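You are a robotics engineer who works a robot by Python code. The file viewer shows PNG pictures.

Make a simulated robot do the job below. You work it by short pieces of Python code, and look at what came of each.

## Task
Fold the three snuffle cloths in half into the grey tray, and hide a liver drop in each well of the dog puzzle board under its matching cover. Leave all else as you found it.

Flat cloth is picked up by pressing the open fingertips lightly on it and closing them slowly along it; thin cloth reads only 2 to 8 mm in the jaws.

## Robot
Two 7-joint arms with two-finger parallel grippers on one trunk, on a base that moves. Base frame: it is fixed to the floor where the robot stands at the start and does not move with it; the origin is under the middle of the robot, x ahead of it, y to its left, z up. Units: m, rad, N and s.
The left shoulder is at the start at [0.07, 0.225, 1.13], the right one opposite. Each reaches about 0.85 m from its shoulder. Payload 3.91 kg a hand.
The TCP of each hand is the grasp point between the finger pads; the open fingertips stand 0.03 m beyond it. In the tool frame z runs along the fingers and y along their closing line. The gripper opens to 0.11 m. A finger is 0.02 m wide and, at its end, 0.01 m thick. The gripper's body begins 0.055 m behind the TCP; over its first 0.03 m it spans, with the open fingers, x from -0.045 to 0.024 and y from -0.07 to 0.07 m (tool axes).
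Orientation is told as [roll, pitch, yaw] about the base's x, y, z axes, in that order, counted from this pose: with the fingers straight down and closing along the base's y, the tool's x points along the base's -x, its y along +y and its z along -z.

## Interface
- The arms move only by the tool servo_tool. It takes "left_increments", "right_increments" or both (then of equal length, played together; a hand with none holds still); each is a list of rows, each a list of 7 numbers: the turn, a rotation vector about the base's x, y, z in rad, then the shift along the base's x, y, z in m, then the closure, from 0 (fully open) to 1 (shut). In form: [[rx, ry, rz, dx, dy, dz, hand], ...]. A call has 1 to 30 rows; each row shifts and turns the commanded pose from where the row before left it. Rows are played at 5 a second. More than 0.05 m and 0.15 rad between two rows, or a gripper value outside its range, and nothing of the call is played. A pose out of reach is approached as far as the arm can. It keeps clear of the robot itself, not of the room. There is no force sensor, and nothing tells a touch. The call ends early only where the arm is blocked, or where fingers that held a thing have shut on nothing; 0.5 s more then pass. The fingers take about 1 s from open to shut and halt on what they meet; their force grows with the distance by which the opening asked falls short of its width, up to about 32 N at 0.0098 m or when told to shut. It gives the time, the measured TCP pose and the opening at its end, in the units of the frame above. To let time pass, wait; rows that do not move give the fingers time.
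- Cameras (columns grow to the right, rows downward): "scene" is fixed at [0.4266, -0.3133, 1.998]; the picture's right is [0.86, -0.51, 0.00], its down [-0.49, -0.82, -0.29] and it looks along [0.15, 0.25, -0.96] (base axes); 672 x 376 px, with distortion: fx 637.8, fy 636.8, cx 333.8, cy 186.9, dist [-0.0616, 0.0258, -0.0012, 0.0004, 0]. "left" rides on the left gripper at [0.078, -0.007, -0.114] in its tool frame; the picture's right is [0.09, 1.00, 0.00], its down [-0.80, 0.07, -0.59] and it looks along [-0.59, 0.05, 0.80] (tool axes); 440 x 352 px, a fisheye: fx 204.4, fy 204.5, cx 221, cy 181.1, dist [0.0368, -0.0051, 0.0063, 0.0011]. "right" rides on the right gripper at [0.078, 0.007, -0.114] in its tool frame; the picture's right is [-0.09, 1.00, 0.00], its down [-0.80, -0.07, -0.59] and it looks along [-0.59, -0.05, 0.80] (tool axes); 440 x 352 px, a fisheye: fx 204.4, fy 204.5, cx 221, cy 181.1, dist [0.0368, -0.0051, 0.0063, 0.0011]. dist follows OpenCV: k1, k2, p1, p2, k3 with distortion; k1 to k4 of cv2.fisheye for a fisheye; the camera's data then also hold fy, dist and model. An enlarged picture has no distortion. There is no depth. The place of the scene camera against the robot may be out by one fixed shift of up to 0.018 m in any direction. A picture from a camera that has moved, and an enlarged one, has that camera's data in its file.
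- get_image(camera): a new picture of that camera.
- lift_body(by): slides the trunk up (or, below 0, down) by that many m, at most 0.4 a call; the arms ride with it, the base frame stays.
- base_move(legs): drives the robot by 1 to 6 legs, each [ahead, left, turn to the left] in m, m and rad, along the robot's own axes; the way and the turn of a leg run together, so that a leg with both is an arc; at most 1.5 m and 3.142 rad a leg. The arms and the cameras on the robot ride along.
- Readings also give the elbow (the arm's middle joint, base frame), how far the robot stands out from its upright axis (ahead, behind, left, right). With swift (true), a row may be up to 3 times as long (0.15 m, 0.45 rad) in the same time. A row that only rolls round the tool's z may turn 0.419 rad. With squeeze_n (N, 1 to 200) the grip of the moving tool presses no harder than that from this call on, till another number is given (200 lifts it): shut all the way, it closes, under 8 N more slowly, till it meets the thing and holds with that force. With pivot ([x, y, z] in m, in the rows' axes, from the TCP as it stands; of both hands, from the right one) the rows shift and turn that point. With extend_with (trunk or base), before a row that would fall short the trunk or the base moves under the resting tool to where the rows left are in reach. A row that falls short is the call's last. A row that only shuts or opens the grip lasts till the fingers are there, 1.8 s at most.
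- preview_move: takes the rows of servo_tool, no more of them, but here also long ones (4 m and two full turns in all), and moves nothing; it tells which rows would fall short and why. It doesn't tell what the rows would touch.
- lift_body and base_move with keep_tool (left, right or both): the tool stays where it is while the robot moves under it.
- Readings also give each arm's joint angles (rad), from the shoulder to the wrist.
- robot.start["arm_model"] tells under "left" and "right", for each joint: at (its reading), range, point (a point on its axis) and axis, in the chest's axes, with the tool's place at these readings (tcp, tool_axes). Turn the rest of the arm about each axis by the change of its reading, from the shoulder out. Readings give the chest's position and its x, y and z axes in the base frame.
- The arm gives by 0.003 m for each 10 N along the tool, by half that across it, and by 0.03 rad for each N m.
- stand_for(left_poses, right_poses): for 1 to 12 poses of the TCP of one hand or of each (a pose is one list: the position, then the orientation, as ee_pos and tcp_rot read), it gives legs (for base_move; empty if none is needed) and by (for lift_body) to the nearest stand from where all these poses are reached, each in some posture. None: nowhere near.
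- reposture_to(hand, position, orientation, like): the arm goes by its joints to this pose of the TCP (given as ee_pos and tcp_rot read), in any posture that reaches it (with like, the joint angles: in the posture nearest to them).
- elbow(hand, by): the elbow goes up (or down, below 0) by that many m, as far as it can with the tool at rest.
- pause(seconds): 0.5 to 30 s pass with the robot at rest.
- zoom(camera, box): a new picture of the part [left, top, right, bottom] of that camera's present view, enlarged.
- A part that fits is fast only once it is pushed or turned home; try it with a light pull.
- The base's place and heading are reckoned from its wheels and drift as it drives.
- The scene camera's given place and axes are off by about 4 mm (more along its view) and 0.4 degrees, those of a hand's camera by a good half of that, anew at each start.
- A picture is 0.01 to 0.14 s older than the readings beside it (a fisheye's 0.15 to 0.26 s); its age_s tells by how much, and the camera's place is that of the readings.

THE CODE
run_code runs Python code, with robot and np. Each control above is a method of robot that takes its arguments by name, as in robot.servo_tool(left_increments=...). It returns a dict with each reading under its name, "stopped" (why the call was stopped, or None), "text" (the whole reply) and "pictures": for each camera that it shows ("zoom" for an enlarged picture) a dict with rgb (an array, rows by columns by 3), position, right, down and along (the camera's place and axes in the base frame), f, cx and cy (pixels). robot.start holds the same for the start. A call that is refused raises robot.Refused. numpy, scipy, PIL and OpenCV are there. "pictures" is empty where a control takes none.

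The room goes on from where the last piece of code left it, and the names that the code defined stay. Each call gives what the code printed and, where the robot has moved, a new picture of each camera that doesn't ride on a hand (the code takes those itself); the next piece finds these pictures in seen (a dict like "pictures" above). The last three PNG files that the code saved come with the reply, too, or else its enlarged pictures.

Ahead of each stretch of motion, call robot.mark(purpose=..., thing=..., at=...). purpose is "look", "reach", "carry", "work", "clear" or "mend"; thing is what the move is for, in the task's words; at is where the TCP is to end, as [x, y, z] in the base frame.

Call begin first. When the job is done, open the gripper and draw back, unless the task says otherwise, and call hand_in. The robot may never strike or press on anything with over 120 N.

Request:
begin()

```text
The code runs in /workdir/runs/start0.
t: 0.0
left_ee_pos: [0.4733, 0.1952, 1.002]
left_tcp_rot: [0.002, 0.0, 0.0]
left_width: 0.11
left_joint angles: [2.419, 0.618, -2.248, 1.845, -1.278, 0.599, 2.655]
left_elbow: [0.247, 0.386, 1.312]
right_ee_pos: [0.4034, -0.1847, 1.0494]
right_tcp_rot: [-0.002, 0.0, 0.0]
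right_width: 0.11
right_joint angles: [2.637, 0.689, -2.208, 2.073, -1.321, 0.728, 2.784]
right_elbow: [0.197, -0.404, 1.336]
trunk travel left (down, up): [-0.625, 0.315]
robot x, y, heading: [-0.0017, 0.0007, -0.001]
stands out: [0.52, 0.26, 0.46, 0.48]
chest position: [0.0042, 0.0, 1.1302]
chest axes: [[1.0, 0.0, -0.0037], [0.0, 1.0, 0.0], [0.0037, 0.0, 1.0]]
at 0 s; pictures: scene
```

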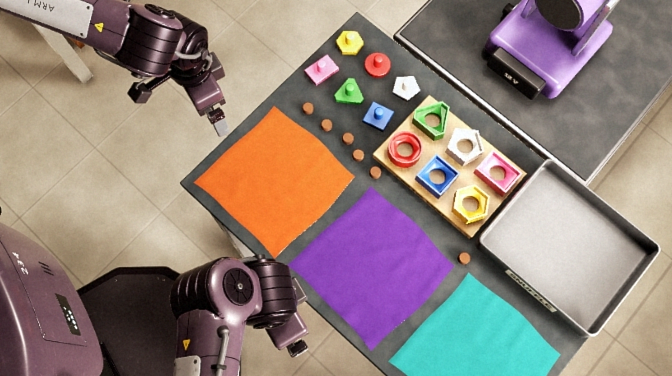

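```python
import json
print(robot.start.keys())
for k,v in robot.start.items():
    if k!='pictures': print(k, v)
print({k:v for k,v in robot.start['pictures']['scene'].items() if k!='rgb'})
from PIL import Image
def save(p,n): Image.fromarray(np.array(p['rgb']).astype(np.uint8)).save(n)
z=robot.zoom(camera='scene',box=[280,10,540,250])
print(z.keys())
print({k:v for k,v in z['pictures']['zoom'].items() if k!='rgb'}, z['pictures']['zoom']['rgb'].shape)
save(z['pictures']['zoom'],'z1.png')
for c in ['left','right']:
    r=robot.get_image(camera=c); save(r['pictures'][c],c+'.png')
    print({k:v for k,v in r['pictures'][c].items() if k!='rgb'})
```

```text
dict_keys(['stopped', 'text', 't', 'left_ee_pos', 'left_tcp_rot', 'left_width', 'left_joint angles', 'left_elbow', 'right_ee_pos', 'right_tcp_rot', 'right_width', 'right_joint angles', 'right_elbow', 'trunk travel left (down, up)', 'robot x, y, heading', 'stands out', 'chest position', 'chest axes', 'pictures', 'arm_model'])
stopped None
text t: 0.0
left_ee_pos: [0.4733, 0.1952, 1.002]
left_tcp_rot: [0.002, 0.0, 0.0]
left_width: 0.11
left_joint angles: [2.419, 0.618, -2.248, 1.845, -1.278, 0.599, 2.655]
left_elbow: [0.247, 0.386, 1.312]
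right_ee_pos: [0.4034, -0.1847, 1.0494]
right_tcp_rot: [-0.002, 0.0, 0.0]
right_width: 0.11
right_joint angles: [2.637, 0.689, -2.208, 2.073, -1.321, 0.728, 2.784]
right_elbow: [0.197, -0.404, 1.336]
trunk travel left (down, up): [-0.625, 0.315]
robot x, y, heading: [-0.0017, 0.0007, -0.001]
stands out: [0.52, 0.26, 0.46, 0.48]
chest position: [0.0042, 0.0, 1.1302]
chest axes: [[1.0, 0.0, -0.0037], [0.0, 1.0, 0.0], [0.0037, 0.0, 1.0]]
t 0.0
left_ee_pos [0.4733, 0.1952, 1.002]
left_tcp_rot [0.002, 0.0, 0.0]
left_width 0.11
left_joint angles [2.419, 0.618, -2.248, 1.845, -1.278, 0.599, 2.655]
left_elbow [0.247, 0.386, 1.312]
right_ee_pos [0.4034, -0.1847, 1.0494]
right_tcp_rot [-0.002, 0.0, 0.0]
right_width 0.11
right_joint angles [2.637, 0.689, -2.208, 2.073, -1.321, 0.728, 2.784]
right_elbow [0.197, -0.404, 1.336]
trunk travel left (down, up) [-0.625, 0.315]
robot x, y, heading [-0.0017, 0.0007, -0.001]
stands out [0.52, 0.26, 0.46, 0.48]
chest position [0.0042, 0.0, 1.1302]
chest axes [[1.0, 0.0, -0.0037], [0.0, 1.0, 0.0], [0.0037, 0.0, 1.0]]
arm_model {'left': {'at': [2.41833, 0.6182, -2.24764, 1.84411, -1.27688, 0.59935, 2.65377], 'range': [[-1.15192, 2.96706], [-0.40143, 2.56563], [-2.56563, 2.56563], [0.03491, 2.51327], [-1.46608, 1.46608], [-2.00713, 2.00713], [-3.00197, 3.00197]], 'point': [[0.0658, 0.155, 0.0004], [0.0658, 0.225, 0.0004], [0.1141, 0.2772, 0.0556], [0.2423, 0.3862, 0.1828], [0.4265, 0.175, 0.1271], [0.4643, 0.195, 0.0655], [0.4648, 0.195, 0.0105]], 'axis': [[0.0, -1.0, 0.0], [-0.7521, 0.0, 0.659], [-0.537, -0.5796, -0.6129], [0.347, 0.5104, -0.7868], [-0.7247, -0.3866, -0.5704], [-0.4693, 0.8831, -0.0024], [-0.0079, -0.0015, 1.0]], 'slides': [False, False, False, False, False, False, False], 'tcp': [0.4658, 0.1952, -0.1245], 'tool_axes': [[-1.0, -0.0007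, -0.0079], [-0.0007, 1.0, 0.0015], [0.0079, 0.0015, -1.0]]}, 'right': {'at': [2.63719, 0.6901, -2.20837, 2.07345, -1.32087, 0.72833, 2.78415], 'range': [[-1.15192, 2.96706], [-0.40143, 2.56563], [-2.56563, 2.56563], [0.03491, 2.51327], [-1.46608, 1.46608], [-2.00713, 2.00713], [-3.00197, 3.00197]], 'point': [[0.0658, -0.155, 0.0004], [0.0658, -0.225, 0.0004], [0.0991, -0.2823, 0.0613], [0.1922, -0.4036, 0.2067], [0.347, -0.1666, 0.1679], [0.3942, -0.1842, 0.1123], [0.3946, -0.1843, 0.0573]], 'axis': [[0.0, -1.0, 0.0], [0.8772, 0.0, -0.48], [0.3702, -0.6366, 0.6765], [-0.523, 0.459, 0.7182], [0.6943, -0.2593, 0.6714], [0.3497, 0.9368, 0.0002], [0.0073, -0.0025, -1.0]], 'slides': [False, False, False, False, False, False, False], 'tcp': [0.3956, -0.1847, -0.0777], 'tool_axes': [[-1.0, -0.0002, -0.0073], [-0.0002, 1.0, -0.0026], [0.0073, -0.0025, -1.0]]}}
{'position': array([ 0.4266, -0.3133,  1.998 ]), 'right': array([ 0.8592, -0.5116,  0.    ]), 'down': array([-0.4889, -0.8211, -0.2944]), 'along': array([ 0.1506,  0.253 , -0.9557]), 'f': 637.8, 'cx': 333.8, 'cy': 186.9, 'fy': 636.8, 'dist': array([-0.0616,  0.0258, -0.0012,  0.0004,  0.    ]), 'model': 'radial', 'age_s': 0.137}
dict_keys(['stopped', 'text', '1.56 times; it has an f, cx and cy of its own', 'pictures'])
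{'position': array([ 0.4266, -0.3133,  1.998 ]), 'right': array([ 0.8592, -0.5116,  0.    ]), 'down': array([-0.4889, -0.8211, -0.2944]), 'along': array([ 0.1506,  0.253 , -0.9557]), 'f': 993.3, 'cx': 216.0, 'cy': 278.2, 'age_s': 0.137} (378, 672, 3)
{'position': array([0.3955, 0.1875, 1.1175]), 'right': array([-0.0894,  0.996 ,  0.0018]), 'down': array([0.8012, 0.0708, 0.5942]), 'along': array([ 0.5918,  0.0545, -0.8043]), 'f': 204.4, 'cx': 221.0, 'cy': 181.1, 'fy': 204.5, 'dist': array([ 0.0368, -0.0051,  0.0063,  0.0011]), 'model': 'fisheye', 'age_s': 0.215}
{'position': array([ 0.3265, -0.1777,  1.1637]), 'right': array([ 0.0868,  0.9962, -0.0024]), 'down': array([ 0.8017, -0.0684,  0.5937]), 'along': array([ 0.5913, -0.0534, -0.8046]), 'f': 204.4, 'cx': 221.0, 'cy': 181.1, 'fy': 204.5, 'dist': array([ 0.0368, -0.0051,  0.0063,  0.0011]), 'model': 'fisheye', 'age_s': 0.222}
at 0 s; pictures: z1.png, left.png, right.png
```

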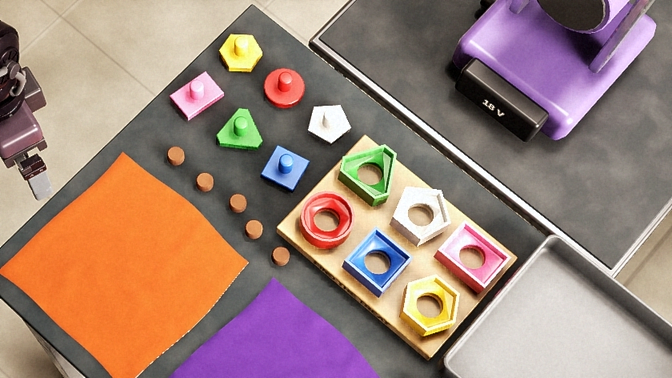

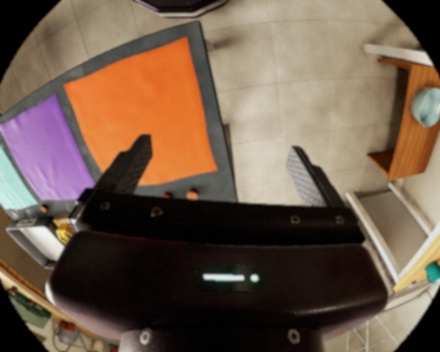

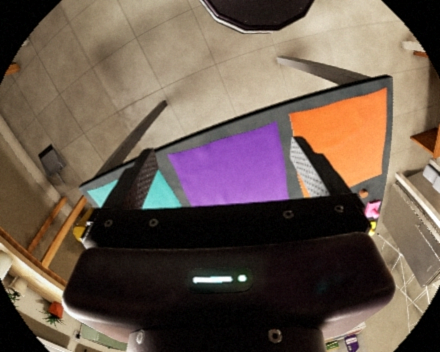

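```python
import cv2
from scipy.spatial.transform import Rotation as Rot
def cam_R(p): return np.array([p['right'],p['down'],p['along']],float)
def ray(p,uv):
    uv=np.array(uv,float).reshape(-1,1,2)
    K=np.array([[p['f'],0,p['cx']],[0,p.get('fy',p['f']),p['cy']],[0,0,1]])
    m=p.get('model')
    if m=='fisheye': n=cv2.fisheye.undistortPoints(uv,K,np.array(p['dist'],float))
    elif m=='radial': n=cv2.undistortPoints(uv,K,np.array(p['dist'],float))
    else: n=(uv-[p['cx'],p['cy']])/[K[0,0],K[1,1]]
    n=n.reshape(-1,2); d=np.c_[n,np.ones(len(n))]@cam_R(p)
    return d/np.linalg.norm(d,axis=1,keepdims=True)
def onz(p,uv,z):
    d=ray(p,uv); o=np.array(p['position']); t=(z-o[2])/d[:,2]
    r=o+d*t[:,None]
    return r[0] if np.array(uv).ndim==1 else r
def proj(p,X):
    X=np.array(X,float); one=X.ndim==1; X=X.reshape(-1,3)
    c=(X-np.array(p['position']))@cam_R(p).T
    K=np.array([[p['f'],0,p['cx']],[0,p.get('fy',p['f']),p['cy']],[0,0,1]])
    m=p.get('model')
    if m=='fisheye':
        r=np.hypot(c[:,0],c[:,1]); th=np.arctan2(r,c[:,2]); k=p['dist']
        td=th*(1+k[0]*th**2+k[1]*th**4+k[2]*th**6+k[3]*th**8)
        uv=c[:,:2]/np.maximum(r,1e-9)[:,None]*td[:,None]*[K[0,0],K[1,1]]+[K[0,2],K[1,2]]
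    elif m=='radial': uv=cv2.projectPoints(c.reshape(-1,1,3),np.zeros(3),np.zeros(3),K,np.array(p['dist'],float))[0].reshape(-1,2)
    else: uv=c[:,:2]/c[:,2:]*[K[0,0],K[1,1]]+[K[0,2],K[1,2]]
    return uv[0] if one else uv
def tri(obs):
    A=np.zeros((3,3));b=np.zeros(3)
    for p,uv in obs:
        d=ray(p,uv)[0];M=np.eye(3)-np.outer(d,d);A+=M;b+=M@np.array(p['position'])
    X=np.linalg.solve(A,b)
    res=[np.linalg.norm(np.cross(X-np.array(p['position']),ray(p,uv)[0])) for p,uv in obs]
    return X,np.round(res,4)
def zm(cam,box,n=None):
    p=robot.zoom(camera=cam,box=list(box))['pictures']['zoom']
    if n: save(p,n)
    return p
def img(cam,n=None):
    p=robot.get_image(camera=cam)['pictures'][cam]
    if n: save(p,n)
    return p
np.set_printoptions(precision=4,suppress=True,linewidth=160)
S0=img('scene');L0=img('left');R0=img('right')
zb=zm('scene',[365,90,535,240],'zb.png')
zc=zm('scene',[290,20,430,140],'zc.png')
zt=zm('scene',[450,150,672,350],'zt.png')
for p in (zb,zc,zt): print(p['f'],p['cx'],p['cy'],p['rgb'].shape)
```

```text
1593.3 44.0 243.7 (378, 672, 3)
1991.4 253.7 524.1 (378, 672, 3)
1179.7 30.6 68.9 (378, 672, 3)
at 0 s; pictures: zb.png, zc.png, zt.png
```

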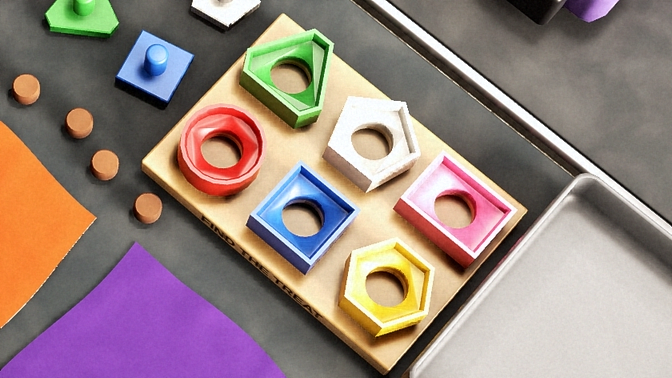

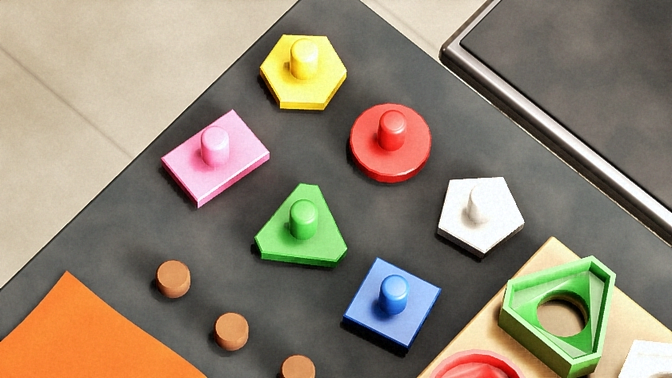

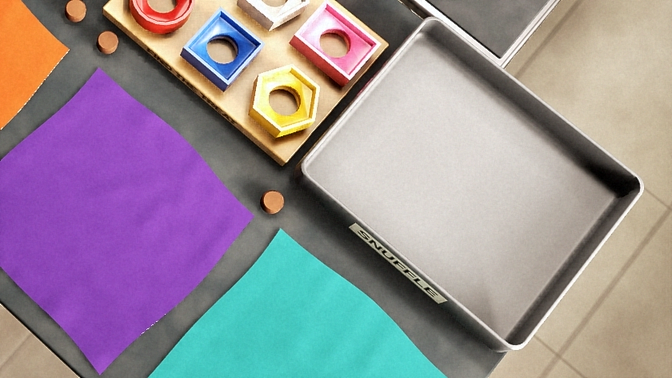

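```python
def big(p,n,box=None,s=3):
    a=np.array(p['rgb']).astype(np.uint8)
    if box is not None: a=a[box[1]:box[3],box[0]:box[2]]
    a=cv2.resize(a,None,fx=s,fy=s,interpolation=cv2.INTER_CUBIC)
    x0,y0=(box[0],box[1]) if box is not None else (0,0)
    step=20 if s<5 else 10
    for x in range((x0//step+1)*step,x0+a.shape[1]//s,step):
        X=int((x-x0+.5)*s); cv2.line(a,(X,0),(X,6),(255,255,0),1); cv2.putText(a,str(x),(X-10,18),0,0.35,(255,255,0),1)
    for y in range((y0//step+1)*step,y0+a.shape[0]//s,step):
        Y=int((y-y0+.5)*s); cv2.line(a,(0,Y),(6,Y),(255,255,0),1); cv2.putText(a,str(y),(8,Y+4),0,0.35,(255,255,0),1)
    Image.fromarray(a).save(n)
big(L0,'a.png',[0,0,280,280],4)
big(R0,'b.png',[60,50,420,250],3)
big(S0,'c.png',None,2)
```

```text
at 0 s; pictures: a.png, b.png, c.png
```

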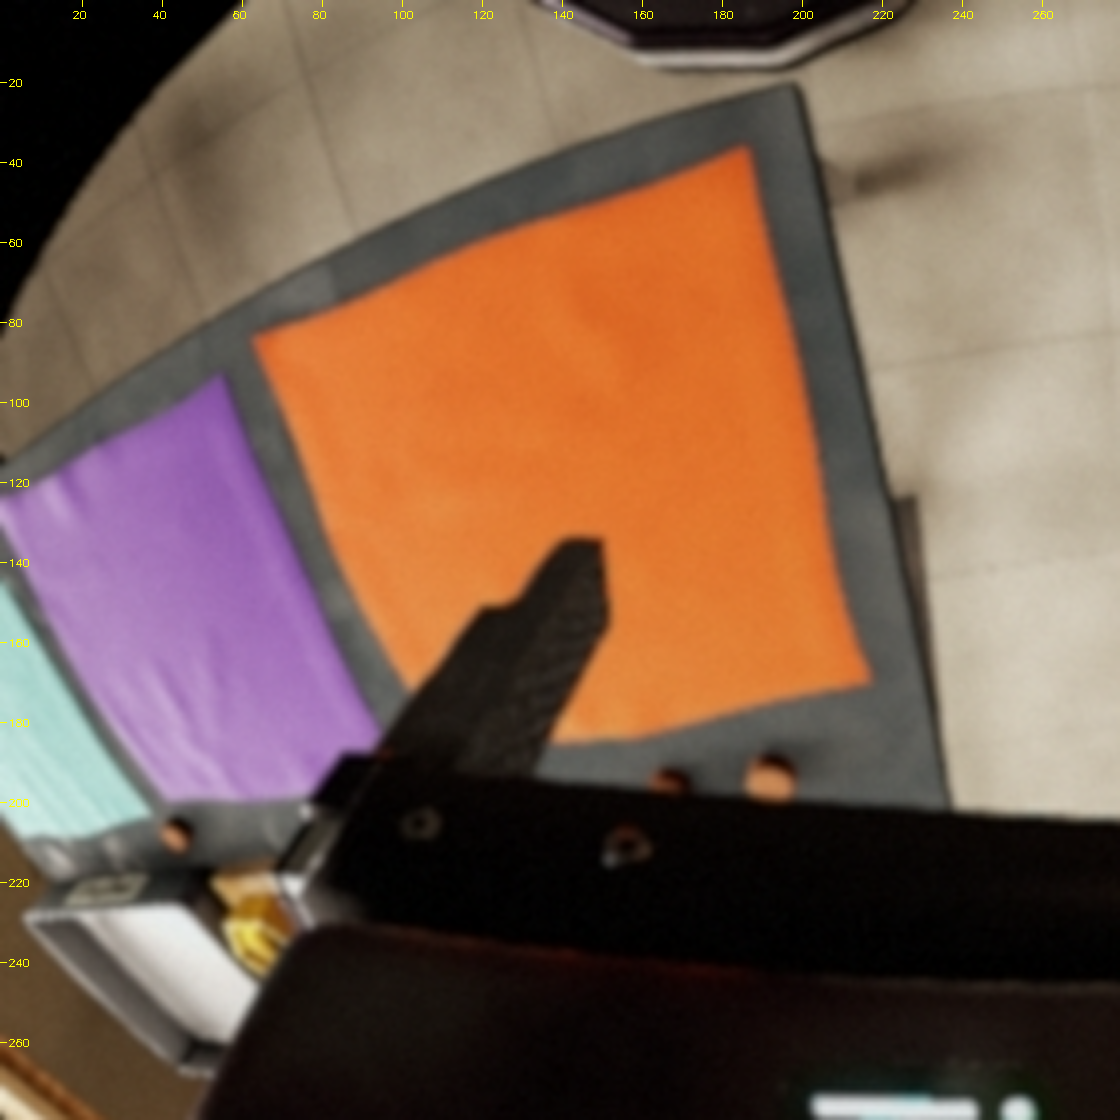

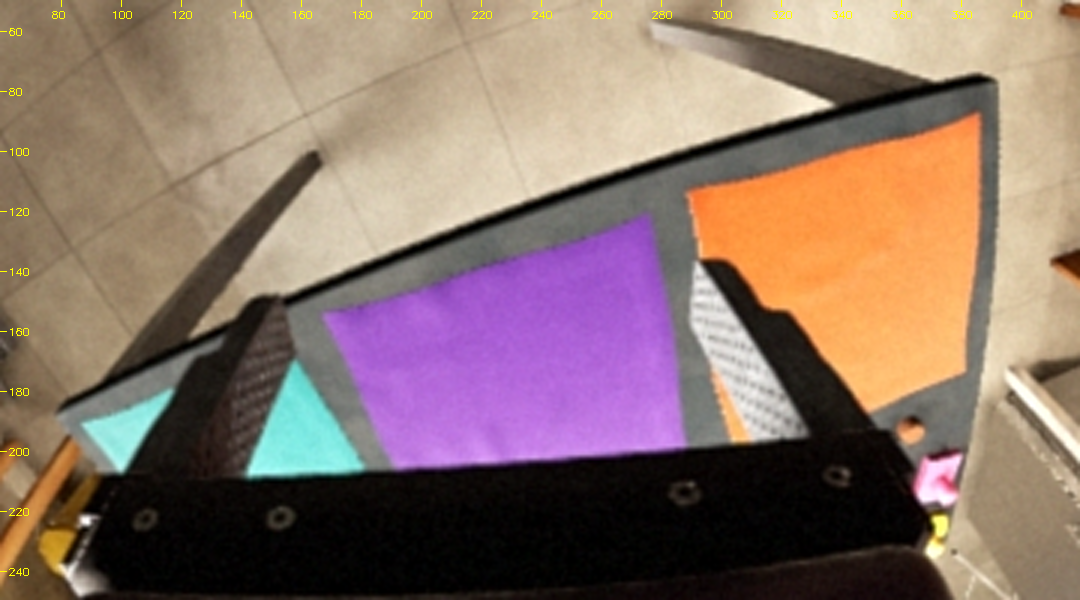

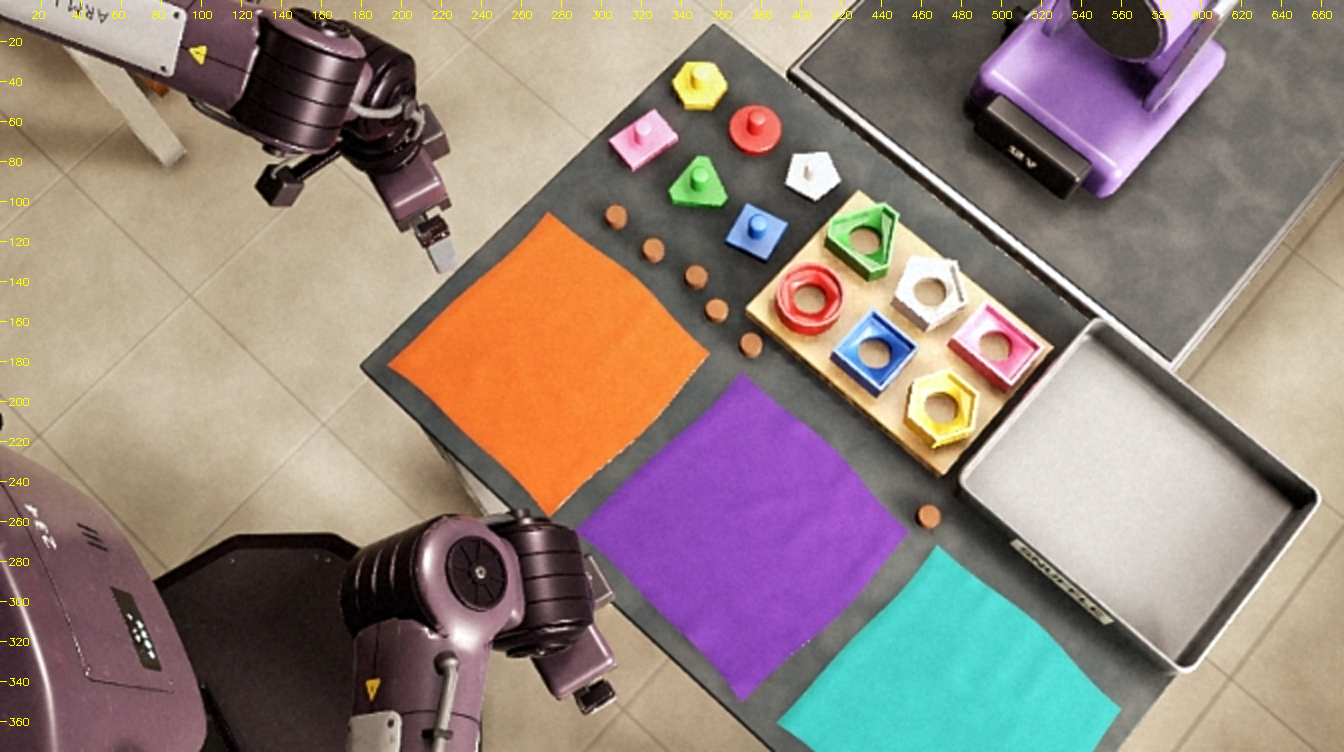

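```python
F={'A':((194,182),(186.5,36),(386,87)),'B':((275,257.5),(62.5,83.5),(288.5,113)),'C':((273.5,105),(217,169.5),(381,173)),
'PNL':((288,263),(55,92.5),(276,120.5)),'PNR':((371.5,350),None,(167.5,153.5)),'T':((180,182),(198.5,20),(391,76)),'d1':((307.5,107),(191.5,194.5),(363,192.5)),'d6':((464,257.5),(43.5,208),None)}
for k,(s,l,r) in F.items():
    o=[(p,u) for p,u in ((S0,s),(L0,l),(R0,r)) if u]
    print(k,*tri(o), '| hands only', tri(o[1:]) if len(o)==3 else None)
```

```text
A [0.3815 0.1424 0.819 ] [0.0045 0.0025 0.0025] | hands only (array([0.3802, 0.1402, 0.818 ]), array([0.0004, 0.0004]))
B [ 0.4417 -0.0672  0.8216] [0.0057 0.0036 0.0025] | hands only (array([ 0.439 , -0.0689,  0.8215]), array([0.0006, 0.0006]))
C [0.5939 0.2036 0.8164] [0.0071 0.0051 0.0028] | hands only (array([0.5902, 0.1986, 0.8183]), array([0.0008, 0.0008]))
PNL [ 0.4563 -0.089   0.8202] [0.0071 0.0043 0.0032] | hands only (array([ 0.453 , -0.0911,  0.8201]), array([0.0006, 0.0006]))
PNR [ 0.5128 -0.302   0.8053] [0.0022 0.0022] | hands only None
T [0.3581 0.157  0.814 ] [0.0055 0.0029 0.0033] | hands only (array([0.3569, 0.1542, 0.8124]), array([0.0007, 0.0007]))
d1 [0.6483 0.1604 0.8241] [0.0083 0.0058 0.0044] | hands only (array([0.6434, 0.1551, 0.826 ]), array([0.002, 0.002]))
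d6 [ 0.7431 -0.249   0.8289] [0.0059 0.0059] | hands only None
at 0 s; pictures: none, as the robot has not moved
```

```python
from scipy.optimize import least_squares
keys=['A','B','C','PNL','d1']
P={k:tri([(L0,F[k][1]),(R0,F[k][2])])[0] for k in keys}
def sh(p,d):
    q=dict(p); q['position']=np.array(p['position'])+d; return q
def res(d): return np.r_[np.concatenate([proj(sh(S0,d),P[k])-F[k][0] for k in keys]),d*30]
r=least_squares(res,np.zeros(3)); print(r.x,r.fun)
dS=r.x
ZT=0.818
def ortho(p,z,xr,yr,res=0.001,n=None,grid=0.05):
    xs=np.arange(xr[1],xr[0],-res); ys=np.arange(yr[1],yr[0],-res)
    X,Y=np.meshgrid(xs,ys,indexing='ij')
    uv=proj(p,np.c_[X.ravel(),Y.ravel(),np.full(X.size,z)]).reshape(X.shape+(2,)).astype(np.float32)
    a=cv2.remap(np.array(p['rgb']).astype(np.uint8),uv[...,0],uv[...,1],cv2.INTER_CUBIC)
    b=a.copy()
    if grid:
        for x in np.arange(np.ceil(xr[0]/grid)*grid,xr[1],grid):
            r_=int(round((xr[1]-x)/res)); cv2.line(b,(0,r_),(b.shape[1],r_),(255,255,255),1); 
        for y in np.arange(np.ceil(yr[0]/grid)*grid,yr[1],grid):
            c=int(round((yr[1]-y)/res)); cv2.line(b,(c,0),(c,b.shape[0]),(255,255,255),1); 
        b=cv2.addWeighted(a,0.75,b,0.25,0)
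        for x in np.arange(np.ceil(xr[0]/grid)*grid,xr[1],grid):
            r_=int(round((xr[1]-x)/res));cv2.putText(b,'%.2f'%x,(0,r_-2),0,0.4,(255,255,0),1)
        for y in np.arange(np.ceil(yr[0]/grid)*grid,yr[1],grid):
            c=int(round((yr[1]-y)/res));cv2.putText(b,'%.2f'%y,(c-15,12),0,0.4,(255,255,0),1)
    if n: Image.fromarray(b).save(n)
    return a
ortho(sh(S0,dS),ZT,(0.3,1.15),(-0.65,0.35),0.001,'o.png');
```

```text
[-0.006  -0.002  -0.0182] [ 0.1991 -1.5203 -1.1187 -0.2633  1.3164 -0.0059 -1.5092  0.7718  1.299   1.0483 -0.1794 -0.0612 -0.5446]
at 0 s; pictures: o.png
```

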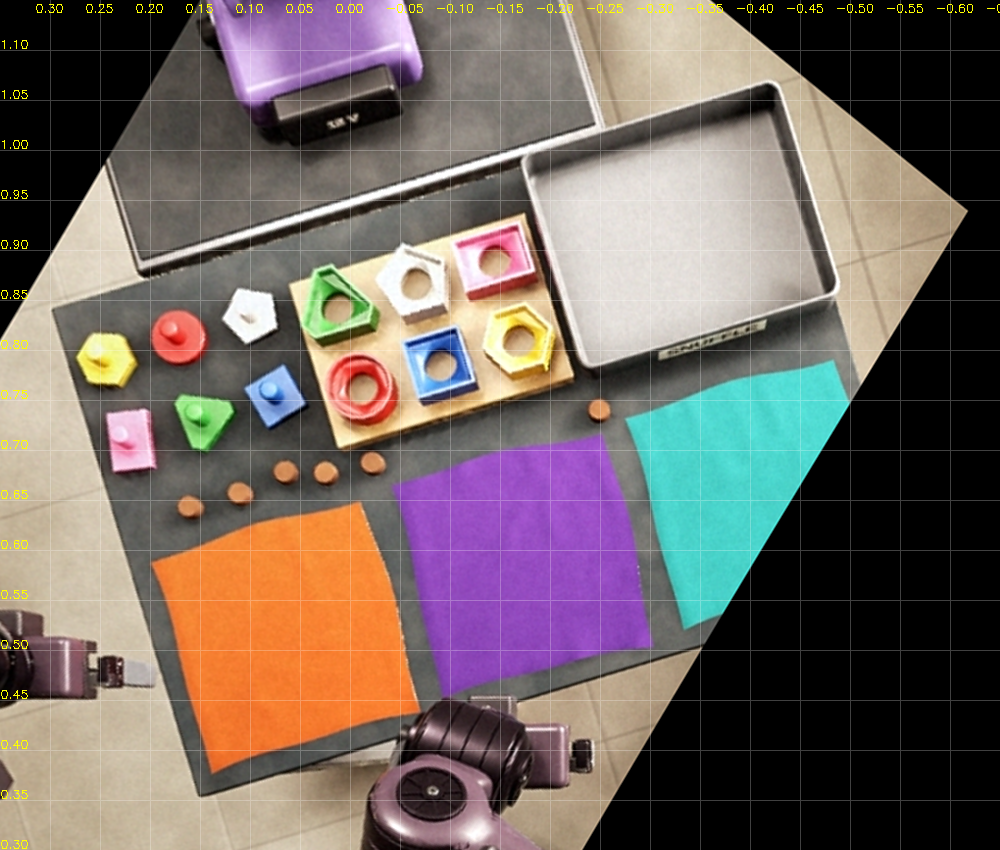

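```python
big(R0,'a.png',[150,0,400,120],4)
big(L0,'b.png',[0,180,110,290],8)
z=zm('scene',[530,220,672,345],'c.png'); zt2=z
```

```text
at 0 s; pictures: a.png, b.png, c.png
```

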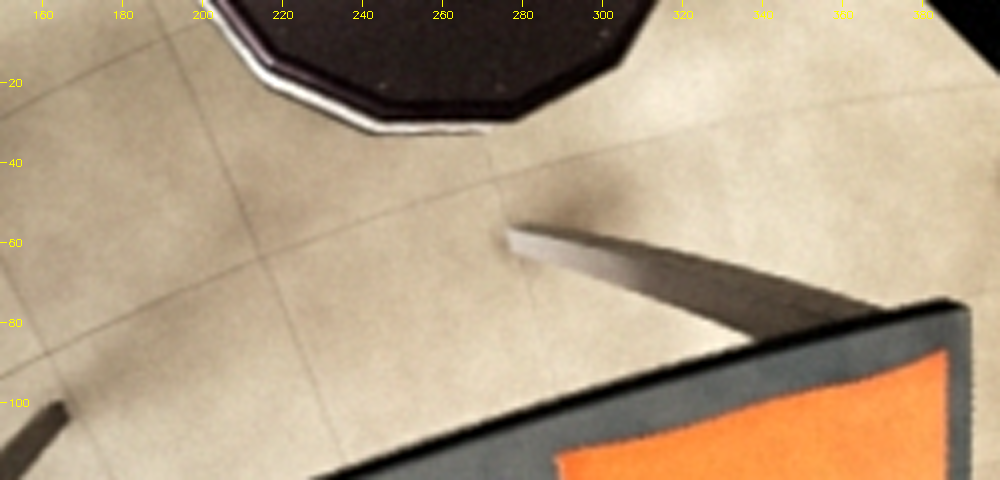

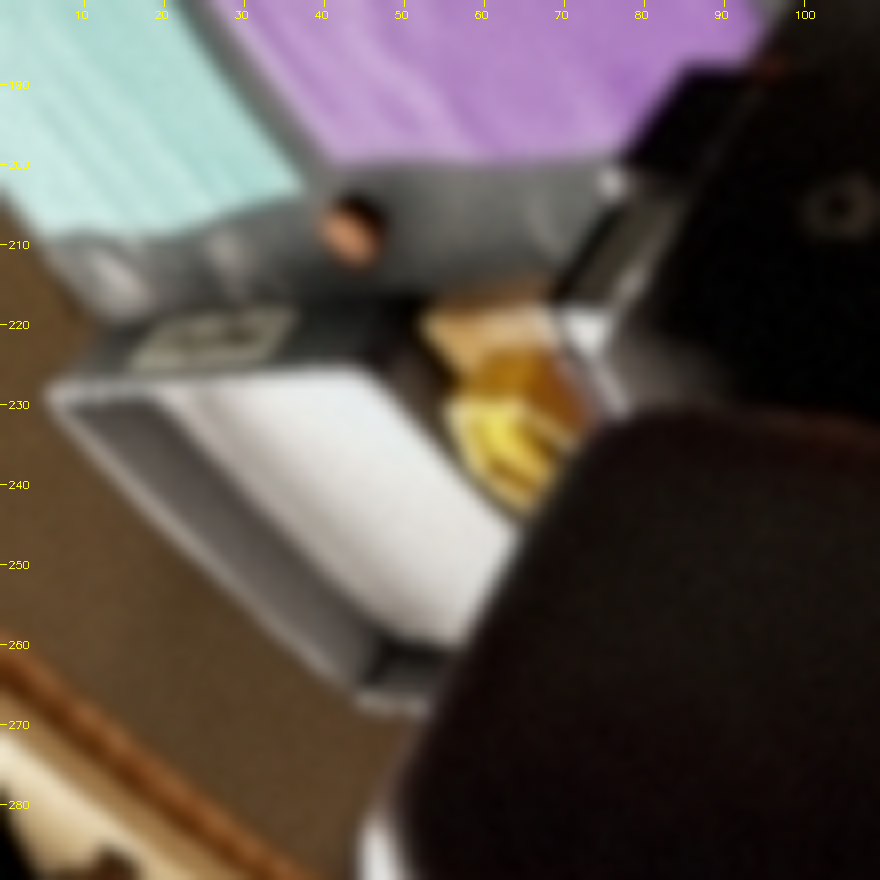

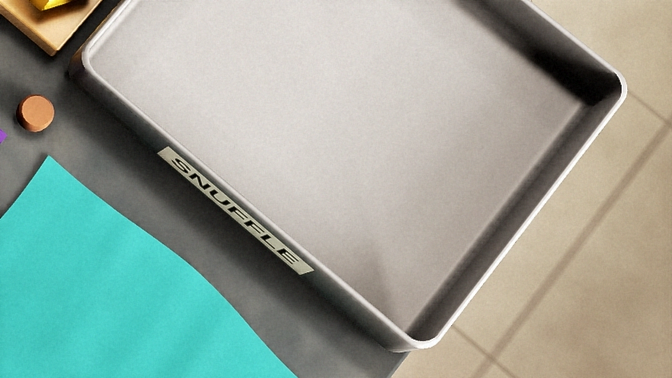

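```python
S0s=sh(S0,dS)
for n,s,l in [('NR',(592,335.5),(6,229)),('FR',(659.5,249),(44.5,266.5)),('NL',(480,241),(45.5,226))]:
    print(n,tri([(S0s,s),(L0,l)]))
print('base',tri([(L0,(158,11.5)),(R0,(245,29))]),tri([(L0,(193,11.5)),(R0,(278,29))]))
print('legs',onz(R0,(278,60),0),onz(R0,(165,102),0))
print('table NR', onz(R0,(80,186),ZT), 'teal NR',onz(R0,(87,190),ZT), 'teal FR', onz(S0s,(560,354),ZT), onz(S0s,(389,360),ZT), onz(S0s,(468,273),ZT))
print('table FL',onz(S0s,(356.5,13),ZT),'NL',onz(S0s,(180,182),ZT))
AM=robot.start['arm_model']
def fk(h,q):
    m=AM[h]; R=np.eye(3); t=np.zeros(3); pts=[]
    for i in range(7):
        a=np.array(m['axis'][i]); a=a/np.linalg.norm(a); p=np.array(m['point'][i])
        pts.append(R@p+t)
        Ri=Rot.from_rotvec(a*(q[i]-m['at'][i])).as_matrix()
        t=t+R@(p-Ri@p); R=R@Ri
    return R@np.array(m['tcp'])+t, R@np.array(m['tool_axes']).T, np.array(pts)
for h in AM:
    p,R,pts=fk(h,AM[h]['at']); print(h,np.linalg.norm(np.diff(np.r_[pts,[p]],axis=0),axis=1), np.linalg.norm(pts[3]-pts[1]))
```

```text
NR (array([ 0.8408, -0.4804,  0.8635]), array([0.0014, 0.0014]))
FR (array([ 1.0404, -0.422 ,  0.8633]), array([0.0007, 0.0007]))
NL (array([ 0.7713, -0.2405,  0.8593]), array([0.0005, 0.0005]))
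base (array([ 0.2448, -0.0733,  0.229 ]), array([0.0001, 0.0001])) (array([0.2458, 0.0669, 0.2281]), array([0.0005, 0.0005]))
legs [0.3972 0.1229 0.    ] [ 0.585  -0.5298  0.    ]
table NR [ 0.5656 -0.5554  0.818 ] teal NR [ 0.5796 -0.5391  0.818 ] teal FR [ 0.7902 -0.4825  0.818 ] [ 0.5234 -0.3333  0.818 ] [ 0.7306 -0.2763  0.818 ]
table FL [0.8392 0.2951 0.818 ] NL [0.3553 0.1515 0.818 ]
left [0.07   0.09   0.2109 0.2857 0.075  0.055  0.135 ] 0.30067831647792626
right [0.07   0.09   0.211  0.2857 0.075  0.055  0.135 ] 0.300723477633523
at 0 s; pictures: none, as the robot has not moved
```

```python
T0=np.array([0.356,0.153]); 
va=np.array([0.8392-0.3553,0.2951-0.1515]); print(np.degrees(np.arctan2(va[1],va[0])))
vl=T0-np.array([0.5656,-0.5554]); print(np.degrees(np.arctan2(vl[1],vl[0]))-90, np.linalg.norm(vl))
TH=np.radians(16.4)
def Rz(t): return Rot.from_rotvec([0,0,t]).as_matrix()
def Ry(t): return Rot.from_rotvec([0,t,0]).as_matrix()
def Rx(t): return Rot.from_rotvec([t,0,0]).as_matrix()
def W(a,l,z): return np.r_[T0,0]+Rz(TH)@np.array([a,l,z])
def Tb(X): return (np.array(X)-np.r_[T0,0])@Rz(TH)
RD=np.diag([-1.,1,-1])
def toolR(yaw,tilt=0):  # yaw in table frame; tilt>0: fingers point ahead
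    return Rz(TH)@Ry(-tilt)@Rz(yaw)@RD
def rpy(R): return Rot.from_matrix(R@RD.T).as_euler('xyz')
def fromrpy(e): return Rot.from_euler('xyz',e).as_matrix()@RD
for n,uv in dict(oNL=(194,182),oNR=(275,257.5),oFL=(273.5,105),oFR=(354,176),pNL=(288,263),pNR=(371.5,350),pFL=(370.5,186),pFR=(453.5,266),tNL=(389,360),tFL=(468,273),tFR=(560,354)).items():
    print(n,Tb(onz(S0s,uv,ZT)))
print('tNR',Tb(onz(R0,(87,190),ZT)))
for n,uv in dict(NR=(592,335.5),FR=(659.5,249),NL=(480,241),FL=(548,159)).items(): print('tray',n,Tb(onz(S0s,uv,0.863)))
print('chest front',onz(S0s,(80,325),1.1),onz(S0s,(80,325),1.2), onz(S0s,(102,350),1.0))
def ik(h,p,R,stand,cz=1.13,q0=None,tries=6):
    # stand=(x,y,heading) world
    Rb=Rz(stand[2]); c=np.array([stand[0],stand[1],0])+Rb@np.array([0.004,0,cz])
    pc=Rb.T@(p-c); Rc=Rb.T@R
    m=AM[h]; rg=np.array(m['range']); best=None
    rng=np.random.default_rng(0)
    qs=np.array(m['at']) if q0 is None else np.array(q0)
    for k in range(tries):
        q=np.clip(qs+(rng.normal(size=7)*0.5 if k else 0),rg[:,0]+0.06,rg[:,1]-0.06)
        def f(q):
            pp,RR,_=fk(h,q); return np.r_[(pp-pc),0.3*Rot.from_matrix(RR@Rc.T).as_rotvec(),0.0005*(q-qs)]
        r=least_squares(f,q,bounds=(rg[:,0]+0.05,rg[:,1]-0.05),max_nfev=60)
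        e=np.linalg.norm(r.fun[:6])
        if best is None or e<best[0]: best=(e,r.x)
        if e<1e-3: break
    return best
def stand(a,l,dh=0): 
    w=W(a,l,0); return (w[0],w[1],TH+dh)
H=np.pi/2
for st in [(-0.22,-0.42),(-0.22,-0.47),(-0.25,-0.5)]:
  print(st)
  for n,a,l,z,t in [('o',0.13,-0.124,0.848,0),('t',0.13,-0.624,0.848,0),('tray far',0.46,-0.6,0.95,0),('tray far tilt',0.46,-0.6,0.95,0.4),('tray near',0.35,-0.6,0.86,0),('tray near tilt',0.35,-0.6,0.86,0.3)]:
    eL,qL=ik('left',W(a,l+0.085,z),toolR(-H,t),stand(*st),tries=2); eR,qR=ik('right',W(a,l-0.085,z),toolR(H,t),stand(*st),tries=2)
    print('  ',n,round(eL,4),qL.round(2),round(eR,4),qR.round(2))
```

```text
16.528546849470903
16.48232835797498 0.7387575515688486
oNL [ 0.0172 -0.021   0.818 ]
oNR [ 0.0183 -0.2374  0.818 ]
oFL [ 0.2358 -0.0203  0.818 ]
oFR [ 0.2346 -0.2377  0.818 ]
pNL [ 0.0272 -0.2622  0.818 ]
pNR [ 0.0152 -0.4795  0.818 ]
pFL [ 0.2411 -0.2743  0.818 ]
pFR [ 0.2301 -0.4896  0.818 ]
tNL [ 0.0233 -0.5138  0.818 ]
tFL [ 0.2382 -0.5176  0.818 ]
tFR [ 0.2371 -0.7322  0.818 ]
tNR [ 0.0191 -0.7271  0.818 ]
tray NR [ 0.2878 -0.7444  0.863 ]
tray FR [ 0.4952 -0.7447  0.863 ]
tray NL [ 0.2856 -0.4948  0.863 ]
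tray FL [ 0.4942 -0.4902  0.863 ]
chest front [ 0.1591 -0.0751  1.1   ] [ 0.1888 -0.1024  1.2   ] [ 0.1429 -0.0987  1.    ]
(-0.22, -0.42)
   o 0.0078 [ 2.38  1.46 -2.52  2.11 -1.42  0.    0.61] 0.0219 [ 1.61 -0.35 -1.68  1.3  -1.42  0.07  1.65]
   t 0.0 [ 2.11 -0.27 -2.09  1.7  -0.84  0.44  2.  ] 0.0 [ 2.33  1.16 -2.52  2.27 -1.22  0.07  0.99]
   tray far 0.064 [ 1.94 -0.35 -2.52  0.65 -0.83  1.01  1.32] 0.0112 [ 1.83  0.09 -2.52  0.43 -1.38  0.93  0.31]
   tray far tilt 0.0167 [ 1.84 -0.35 -2.12  0.58 -1.14  0.34  1.05] 0.0 [ 2.16  0.45 -2.52  1.29 -0.77  0.39  0.91]
   tray near 0.0082 [ 1.78 -0.35 -2.2   0.73 -1.2   0.64  1.15] 0.0 [ 2.07  0.49 -2.52  1.41 -0.95  0.54  0.89]
   tray near tilt 0.0 [ 2.02 -0.33 -2.39  1.19 -0.78  0.43  1.64] 0.0 [ 2.16  0.67 -2.52  1.7  -0.79  0.14  0.98]
(-0.22, -0.47)
   o 0.0243 [ 2.36  1.5  -2.52  1.95 -1.42 -0.01  0.42] 0.0589 [ 1.53 -0.35 -1.6   1.26 -1.42 -0.04  1.61]
   t 0.0 [ 2.12 -0.12 -2.11  1.86 -0.85  0.37  1.96] 0.0 [ 2.31  0.92 -2.52  2.31 -1.06  0.11  1.21]
   tray far 0.0454 [ 1.88 -0.35 -2.52  0.52 -1.04  1.02  1.08] 0.0097 [ 1.83  0.01 -2.52  0.44 -1.36  0.95  0.41]
   tray far tilt 0.0 [ 2.02 -0.3  -2.49  0.84 -0.81  0.61  1.37] 0.0 [ 2.17  0.35 -2.52  1.3  -0.75  0.39  1.03]
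   tray near 0.0 [ 1.9  -0.23 -2.34  0.99 -0.98  0.72  1.31] 0.0 [ 2.08  0.38 -2.52  1.43 -0.89  0.56  1.02]
   tray near tilt 0.0 [ 2.   -0.14 -2.29  1.33 -0.87  0.29  1.52] 0.0 [ 2.16  0.53 -2.52  1.71 -0.75  0.15  1.13]
(-0.25, -0.5)
   o 0.0091 [ 2.37  1.47 -2.52  1.81 -1.42  0.04  0.31] 0.0827 [ 1.52 -0.35 -1.59  1.18 -1.37 -0.05  1.53]
   t 0.0 [ 2.11 -0.03 -2.16  1.85 -0.85  0.37  1.86] 0.0 [ 2.29  0.72 -2.52  2.21 -0.94  0.19  1.3 ]
   tray far 0.0578 [ 1.84 -0.32 -2.52  0.44 -1.08  0.99  0.97] 0.0311 [ 1.82 -0.03 -2.52  0.43 -1.27  0.95  0.52]
   tray far tilt 0.0 [ 1.93 -0.29 -2.52  0.68 -0.84  0.65  1.24] 0.0 [ 2.09  0.22 -2.52  1.11 -0.74  0.47  1.05]
   tray near 0.0 [ 1.87 -0.22 -2.41  0.88 -0.97  0.78  1.23] 0.0 [ 2.02  0.25 -2.52  1.26 -0.88  0.65  1.04]
   tray near tilt 0.0 [ 2.   -0.11 -2.38  1.28 -0.8   0.35  1.48] 0.0 [ 2.11  0.38 -2.52  1.58 -0.72  0.22  1.18]
at 0 s; pictures: none, as the robot has not moved
```

```python
TH=np.radians(16.5)
def orthoT(p,z,ar,lr,res=0.001,n=None,grid=0.05,marks=()):
    As=np.arange(ar[1],ar[0],-res); Ls=np.arange(lr[1],lr[0],-res)
    A,L=np.meshgrid(As,Ls,indexing='ij')
    X=np.c_[A.ravel(),L.ravel(),np.full(A.size,z)]@Rz(TH).T+np.r_[T0,0]
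    uv=proj(p,X).reshape(A.shape+(2,)).astype(np.float32)
    a=cv2.remap(np.array(p['rgb']).astype(np.uint8),uv[...,0],uv[...,1],cv2.INTER_CUBIC)
    b=a.copy()
    if grid:
        ga=np.arange(np.ceil(ar[0]/grid)*grid,ar[1],grid); gl=np.arange(np.ceil(lr[0]/grid)*grid,lr[1],grid)
        for x in ga: r_=int(round((ar[1]-x)/res)); cv2.line(b,(0,r_),(b.shape[1],r_),(255,255,255),1)
        for y in gl: c=int(round((lr[1]-y)/res)); cv2.line(b,(c,0),(c,b.shape[0]),(255,255,255),1)
        b=cv2.addWeighted(a,0.8,b,0.2,0)
        for x in ga: r_=int(round((ar[1]-x)/res));cv2.putText(b,'%.2f'%x,(0,r_-2),0,0.4,(255,255,0),1)
        for y in gl: c=int(round((lr[1]-y)/res));cv2.putText(b,'%.2f'%y,(c-15,12),0,0.4,(255,255,0),1)
    for m in marks: cv2.drawMarker(b,(int(round((lr[1]-m[1])/res)),int(round((ar[1]-m[0])/res))),(0,255,255),cv2.MARKER_CROSS,10,1)
    if n: Image.fromarray(b).save(n)
    return a,As,Ls,b
def cmask(a,col):
    h=cv2.cvtColor(a,cv2.COLOR_RGB2HSV); Hh,S,V=[h[...,i].astype(int) for i in range(3)]
    if col=='o': m=(Hh>=4)&(Hh<=20)&(S>120)&(V>140)
    if col=='p': m=(Hh>=128)&(Hh<=152)&(S>60)&(V>115)
    if col=='t': m=(Hh>=75)&(Hh<=95)&(S>55)&(V>135)
    m=cv2.morphologyEx(m.astype(np.uint8),cv2.MORPH_OPEN,np.ones((3,3),np.uint8))
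    n,lab,st,_=cv2.connectedComponentsWithStats(m)
    return lab==(1+np.argmax(st[1:,4])) if n>1 else m>0
def cloth_report(p,col,lc,z=None,ar=(-0.02,0.27)):
    a,As,Ls,b=orthoT(p,ZT+0.001 if z is None else z,ar,(lc-0.13,lc+0.13),0.0005)
    m=cmask(a,col)
    for dl in (0.095,0.085,0.07,0.04,0,-0.04,-0.07,-0.085,-0.095):
        c=np.argmin(abs(Ls-(lc+dl))); r=np.where(m[:,c])[0]
        if len(r): print('  l %.3f: a %.4f..%.4f mid %.4f len %.4f'%(Ls[c],As[r[-1]],As[r[0]],(As[r[0]]+As[r[-1]])/2,As[r[0]]-As[r[-1]]))
    for aa in (0.04,0.08,0.128,0.18,0.215):
        r=np.argmin(abs(As-aa)); c=np.where(m[r])[0]
        if len(c): print('  a %.3f: l %.4f..%.4f mid %.4f'%(aa,Ls[c[-1]],Ls[c[0]],(Ls[c[0]]+Ls[c[-1]])/2))
    return b
for col,lc in (('o',-0.129),('p',-0.376),('t',-0.623)):
    print(col); cloth_report(S0s,col,lc)
orthoT(S0s,ZT,(-0.05,0.56),(-0.8,0.05),0.0008,'o.png');

# ---- motion helpers
from scipy.interpolate import CubicSpline, PchipInterpolator
ST={'r':robot.start}
def cur(h):
    r=ST['r']; return np.array(r[h+'_ee_pos'],float),fromrpy(r[h+'_tcp_rot'])
CMD={h:[*cur(h),0.0] for h in ('left','right')}
def cl(w): return float(np.clip(1-w/0.11,0,1))
def path(h,wps,start=None):
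    """wps: list of (pos,R,closure,nrows); smooth (pchip) through the waypoints; returns list of poses"""
    p0,R0_,c0=start if start is not None else CMD[h]
    t=[0];Pp=[p0];V=[np.zeros(3)];C=[c0]
    for p,R,c,n in wps:
        t.append(t[-1]+n);Pp.append(Pp[-1] if p is None else np.array(p,float));C.append(C[-1] if c is None else c)
        V.append(V[-1] if R is None else Rot.from_matrix(R@R0_.T).as_rotvec())
    Pt=np.array([Tb(p) for p in Pp])
    Y=np.c_[Pt,np.array(V),np.array(C)]
    tt=np.r_[-1,t,t[-1]+1];YY=np.r_[Y[:1],Y,Y[-1:]]
    y=PchipInterpolator(tt,YY,axis=0)(np.arange(1,t[-1]+1))
    return [(W(*r[:3]),Rot.from_rotvec(r[3:6]).as_matrix()@R0_,float(np.clip(r[6],0,1))) for r in y]
def rows_of(h,poses):
    p,R,c=CMD[h];out=[]
    for q,Q,k in poses:
        out.append([*Rot.from_matrix(Q@R.T).as_rotvec(),*(q-p),k]);p,R=q,Q
    return [[float(x) for x in r] for r in out]
def show(r):
    for h in ('left','right'):
        p,R=cur(h)
        print(h,'T',Tb(p),'err',(Tb(p)-Tb(CMD[h][0])).round(4),'rot err',Rot.from_matrix(R@CMD[h][1].T).as_rotvec().round(3),'w',r[h+'_width'],'q',r[h+'_joint angles'])
    print('t',r['t'],'stopped',r['stopped'],'base',r['robot x, y, heading'],'chest',r['chest position'])
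def go(left=None,right=None,preview=False,quiet=False,**kw):
    a={};ps={}
    for h,w in (('left',left),('right',right)):
        if w is not None:
            ps[h]=path(h,w);a[h+'_increments']=rows_of(h,ps[h])
            A=np.array(a[h+'_increments']);ms,mr=np.linalg.norm(A[:,3:6],axis=1).max(),np.linalg.norm(A[:,:3],axis=1).max()
            if preview or ms>0.05 or mr>0.15: print(h,len(A),'rows; max step',ms.round(4),mr.round(3))
    if preview:
        r=robot.preview_move(**a);print(r['text']);return r
    r=robot.servo_tool(**a,**kw);ST['r']=r
    for h in ps: CMD[h]=list(ps[h][-1])
    if r['stopped'] or 'short' in r['text']: print(r['text'])
    if not quiet: show(r)
    return r
def resync(hs=('left','right')):
    for h in hs: CMD[h][0],CMD[h][1]=cur(h)
hz=ZT+0.03+0.06
go(left=[(W(0.128,-0.129+0.085,hz),toolR(-H),cl(0.045),14)],right=[(W(0.128,-0.129-0.085,hz),toolR(H),cl(0.045),20)][:0] or None,preview=True)
go(left=[(W(0.128,-0.129+0.085,hz),toolR(-H),cl(0.045),20)],right=[(W(0.128,-0.129-0.085,hz),toolR(H),cl(0.045),20)],preview=True);
```

```text
o
  l -0.034: a 0.0180..0.2360 mid 0.1270 len 0.2180
  l -0.044: a 0.0195..0.2365 mid 0.1280 len 0.2170
  l -0.059: a 0.0205..0.2370 mid 0.1287 len 0.2165
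  l -0.089: a 0.0205..0.2395 mid 0.1300 len 0.2190
  l -0.129: a 0.0190..0.2430 mid 0.1310 len 0.2240
  l -0.169: a 0.0205..0.2400 mid 0.1302 len 0.2195
  l -0.199: a 0.0200..0.2365 mid 0.1282 len 0.2165
  l -0.214: a 0.0180..0.2350 mid 0.1265 len 0.2170
  l -0.224: a 0.0165..0.2350 mid 0.1257 len 0.2185
  a 0.040: l -0.2365..-0.0205 mid -0.1285
  a 0.080: l -0.2395..-0.0205 mid -0.1300
  a 0.128: l -0.2455..-0.0215 mid -0.1335
  a 0.180: l -0.2425..-0.0250 mid -0.1338
  a 0.215: l -0.2400..-0.0240 mid -0.1320
p
  l -0.281: a 0.0235..0.2415 mid 0.1325 len 0.2180
  l -0.291: a 0.0240..0.2410 mid 0.1325 len 0.2170
  l -0.306: a 0.0240..0.2410 mid 0.1325 len 0.2170
  l -0.336: a 0.0225..0.2425 mid 0.1325 len 0.2200
  l -0.376: a 0.0205..0.2445 mid 0.1325 len 0.2240
  l -0.416: a 0.0200..0.2405 mid 0.1302 len 0.2205
  l -0.446: a 0.0170..0.2350 mid 0.1260 len 0.2180
  l -0.461: a 0.0150..0.2330 mid 0.1240 len 0.2180
  l -0.471: a 0.0125..0.2325 mid 0.1225 len 0.2200
  a 0.040: l -0.4815..-0.2630 mid -0.3723
  a 0.080: l -0.4860..-0.2650 mid -0.3755
  a 0.128: l -0.4925..-0.2680 mid -0.3803
  a 0.180: l -0.4930..-0.2735 mid -0.3833
  a 0.215: l -0.4910..-0.2745 mid -0.3828
t
  l -0.528: a 0.0220..0.2400 mid 0.1310 len 0.2180
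  l -0.538: a 0.0230..0.2395 mid 0.1312 len 0.2165
  l -0.553: a 0.0240..0.2400 mid 0.1320 len 0.2160
  l -0.583: a 0.0500..0.2420 mid 0.1460 len 0.1920
  l -0.623: a 0.0865..0.2455 mid 0.1660 len 0.1590
  l -0.663: a 0.1230..0.2425 mid 0.1827 len 0.1195
  l -0.693: a 0.1505..0.2380 mid 0.1942 len 0.0875
  l -0.708: a 0.1640..0.2370 mid 0.2005 len 0.0730
  l -0.718: a 0.1730..0.2370 mid 0.2050 len 0.0640
  a 0.040: l -0.5720..-0.5145 mid -0.5433
  a 0.080: l -0.6155..-0.5140 mid -0.5648
  a 0.128: l -0.6685..-0.5150 mid -0.5917
  a 0.180: l -0.7260..-0.5195 mid -0.6228
  a 0.215: l -0.7350..-0.5185 mid -0.6268
left 14 rows; max step 0.0114 0.137
every row is in reach
left 20 rows; max step 0.008 0.096
right 20 rows; max step 0.0194 0.139
every row is in reach
at 0 s; pictures: scene, o.png
```

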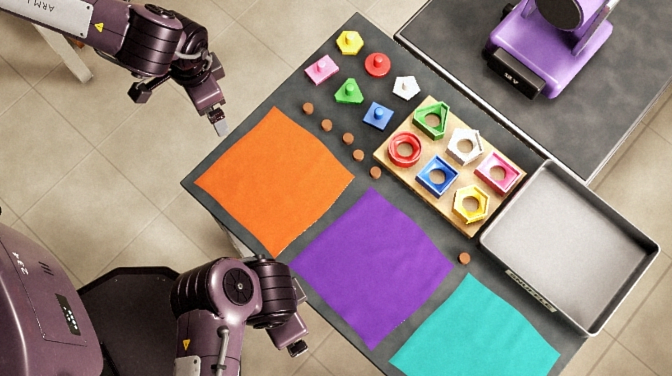

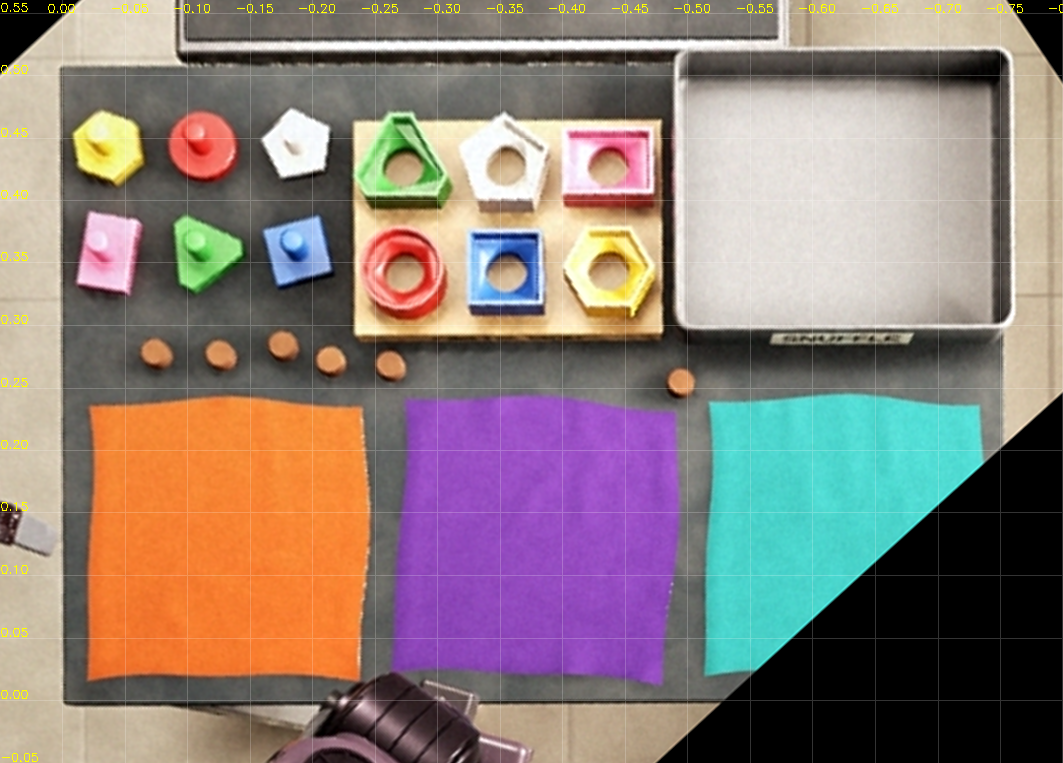

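```python
hz=ZT+0.03+0.055
pl,pr=W(0.128,-0.131+0.085,hz),W(0.127,-0.131-0.085,hz)
robot.mark(purpose='reach',thing='orange snuffle cloth',at=list(map(float,W(0.128,-0.046,ZT+0.03))))
go(left=[(pl,toolR(-H),cl(0.045),19)],right=[(pr,toolR(H),cl(0.045),19)])
L1=img('left');R1=img('right')
big(L1,'a.png',s=2);big(R1,'b.png',s=2)
for p in (L1,R1): print(Tb(p['position']))
```

```text
left T [ 0.1284 -0.0453  0.9029] err [ 0.0004  0.0007 -0.0001] rot err [-0.003  0.001 -0.   ] w 0.045 q [2.152, 0.49, -2.224, 1.78, -1.117, 0.421, 1.506]
right T [ 0.126  -0.2151  0.9037] err [-0.001   0.0009  0.0007] rot err [-0.005 -0.001 -0.002] w 0.045 q [2.098, 0.038, -2.251, 1.401, -1.005, 0.618, 1.072]
t 4.9 stopped None base [-0.0017, 0.0007, -0.001] chest [0.0053, 0.0009, 1.1295]
[0.1214 0.032  1.0183]
[ 0.1196 -0.2924  1.0183]
at 5 s; pictures: scene, a.png, b.png
```

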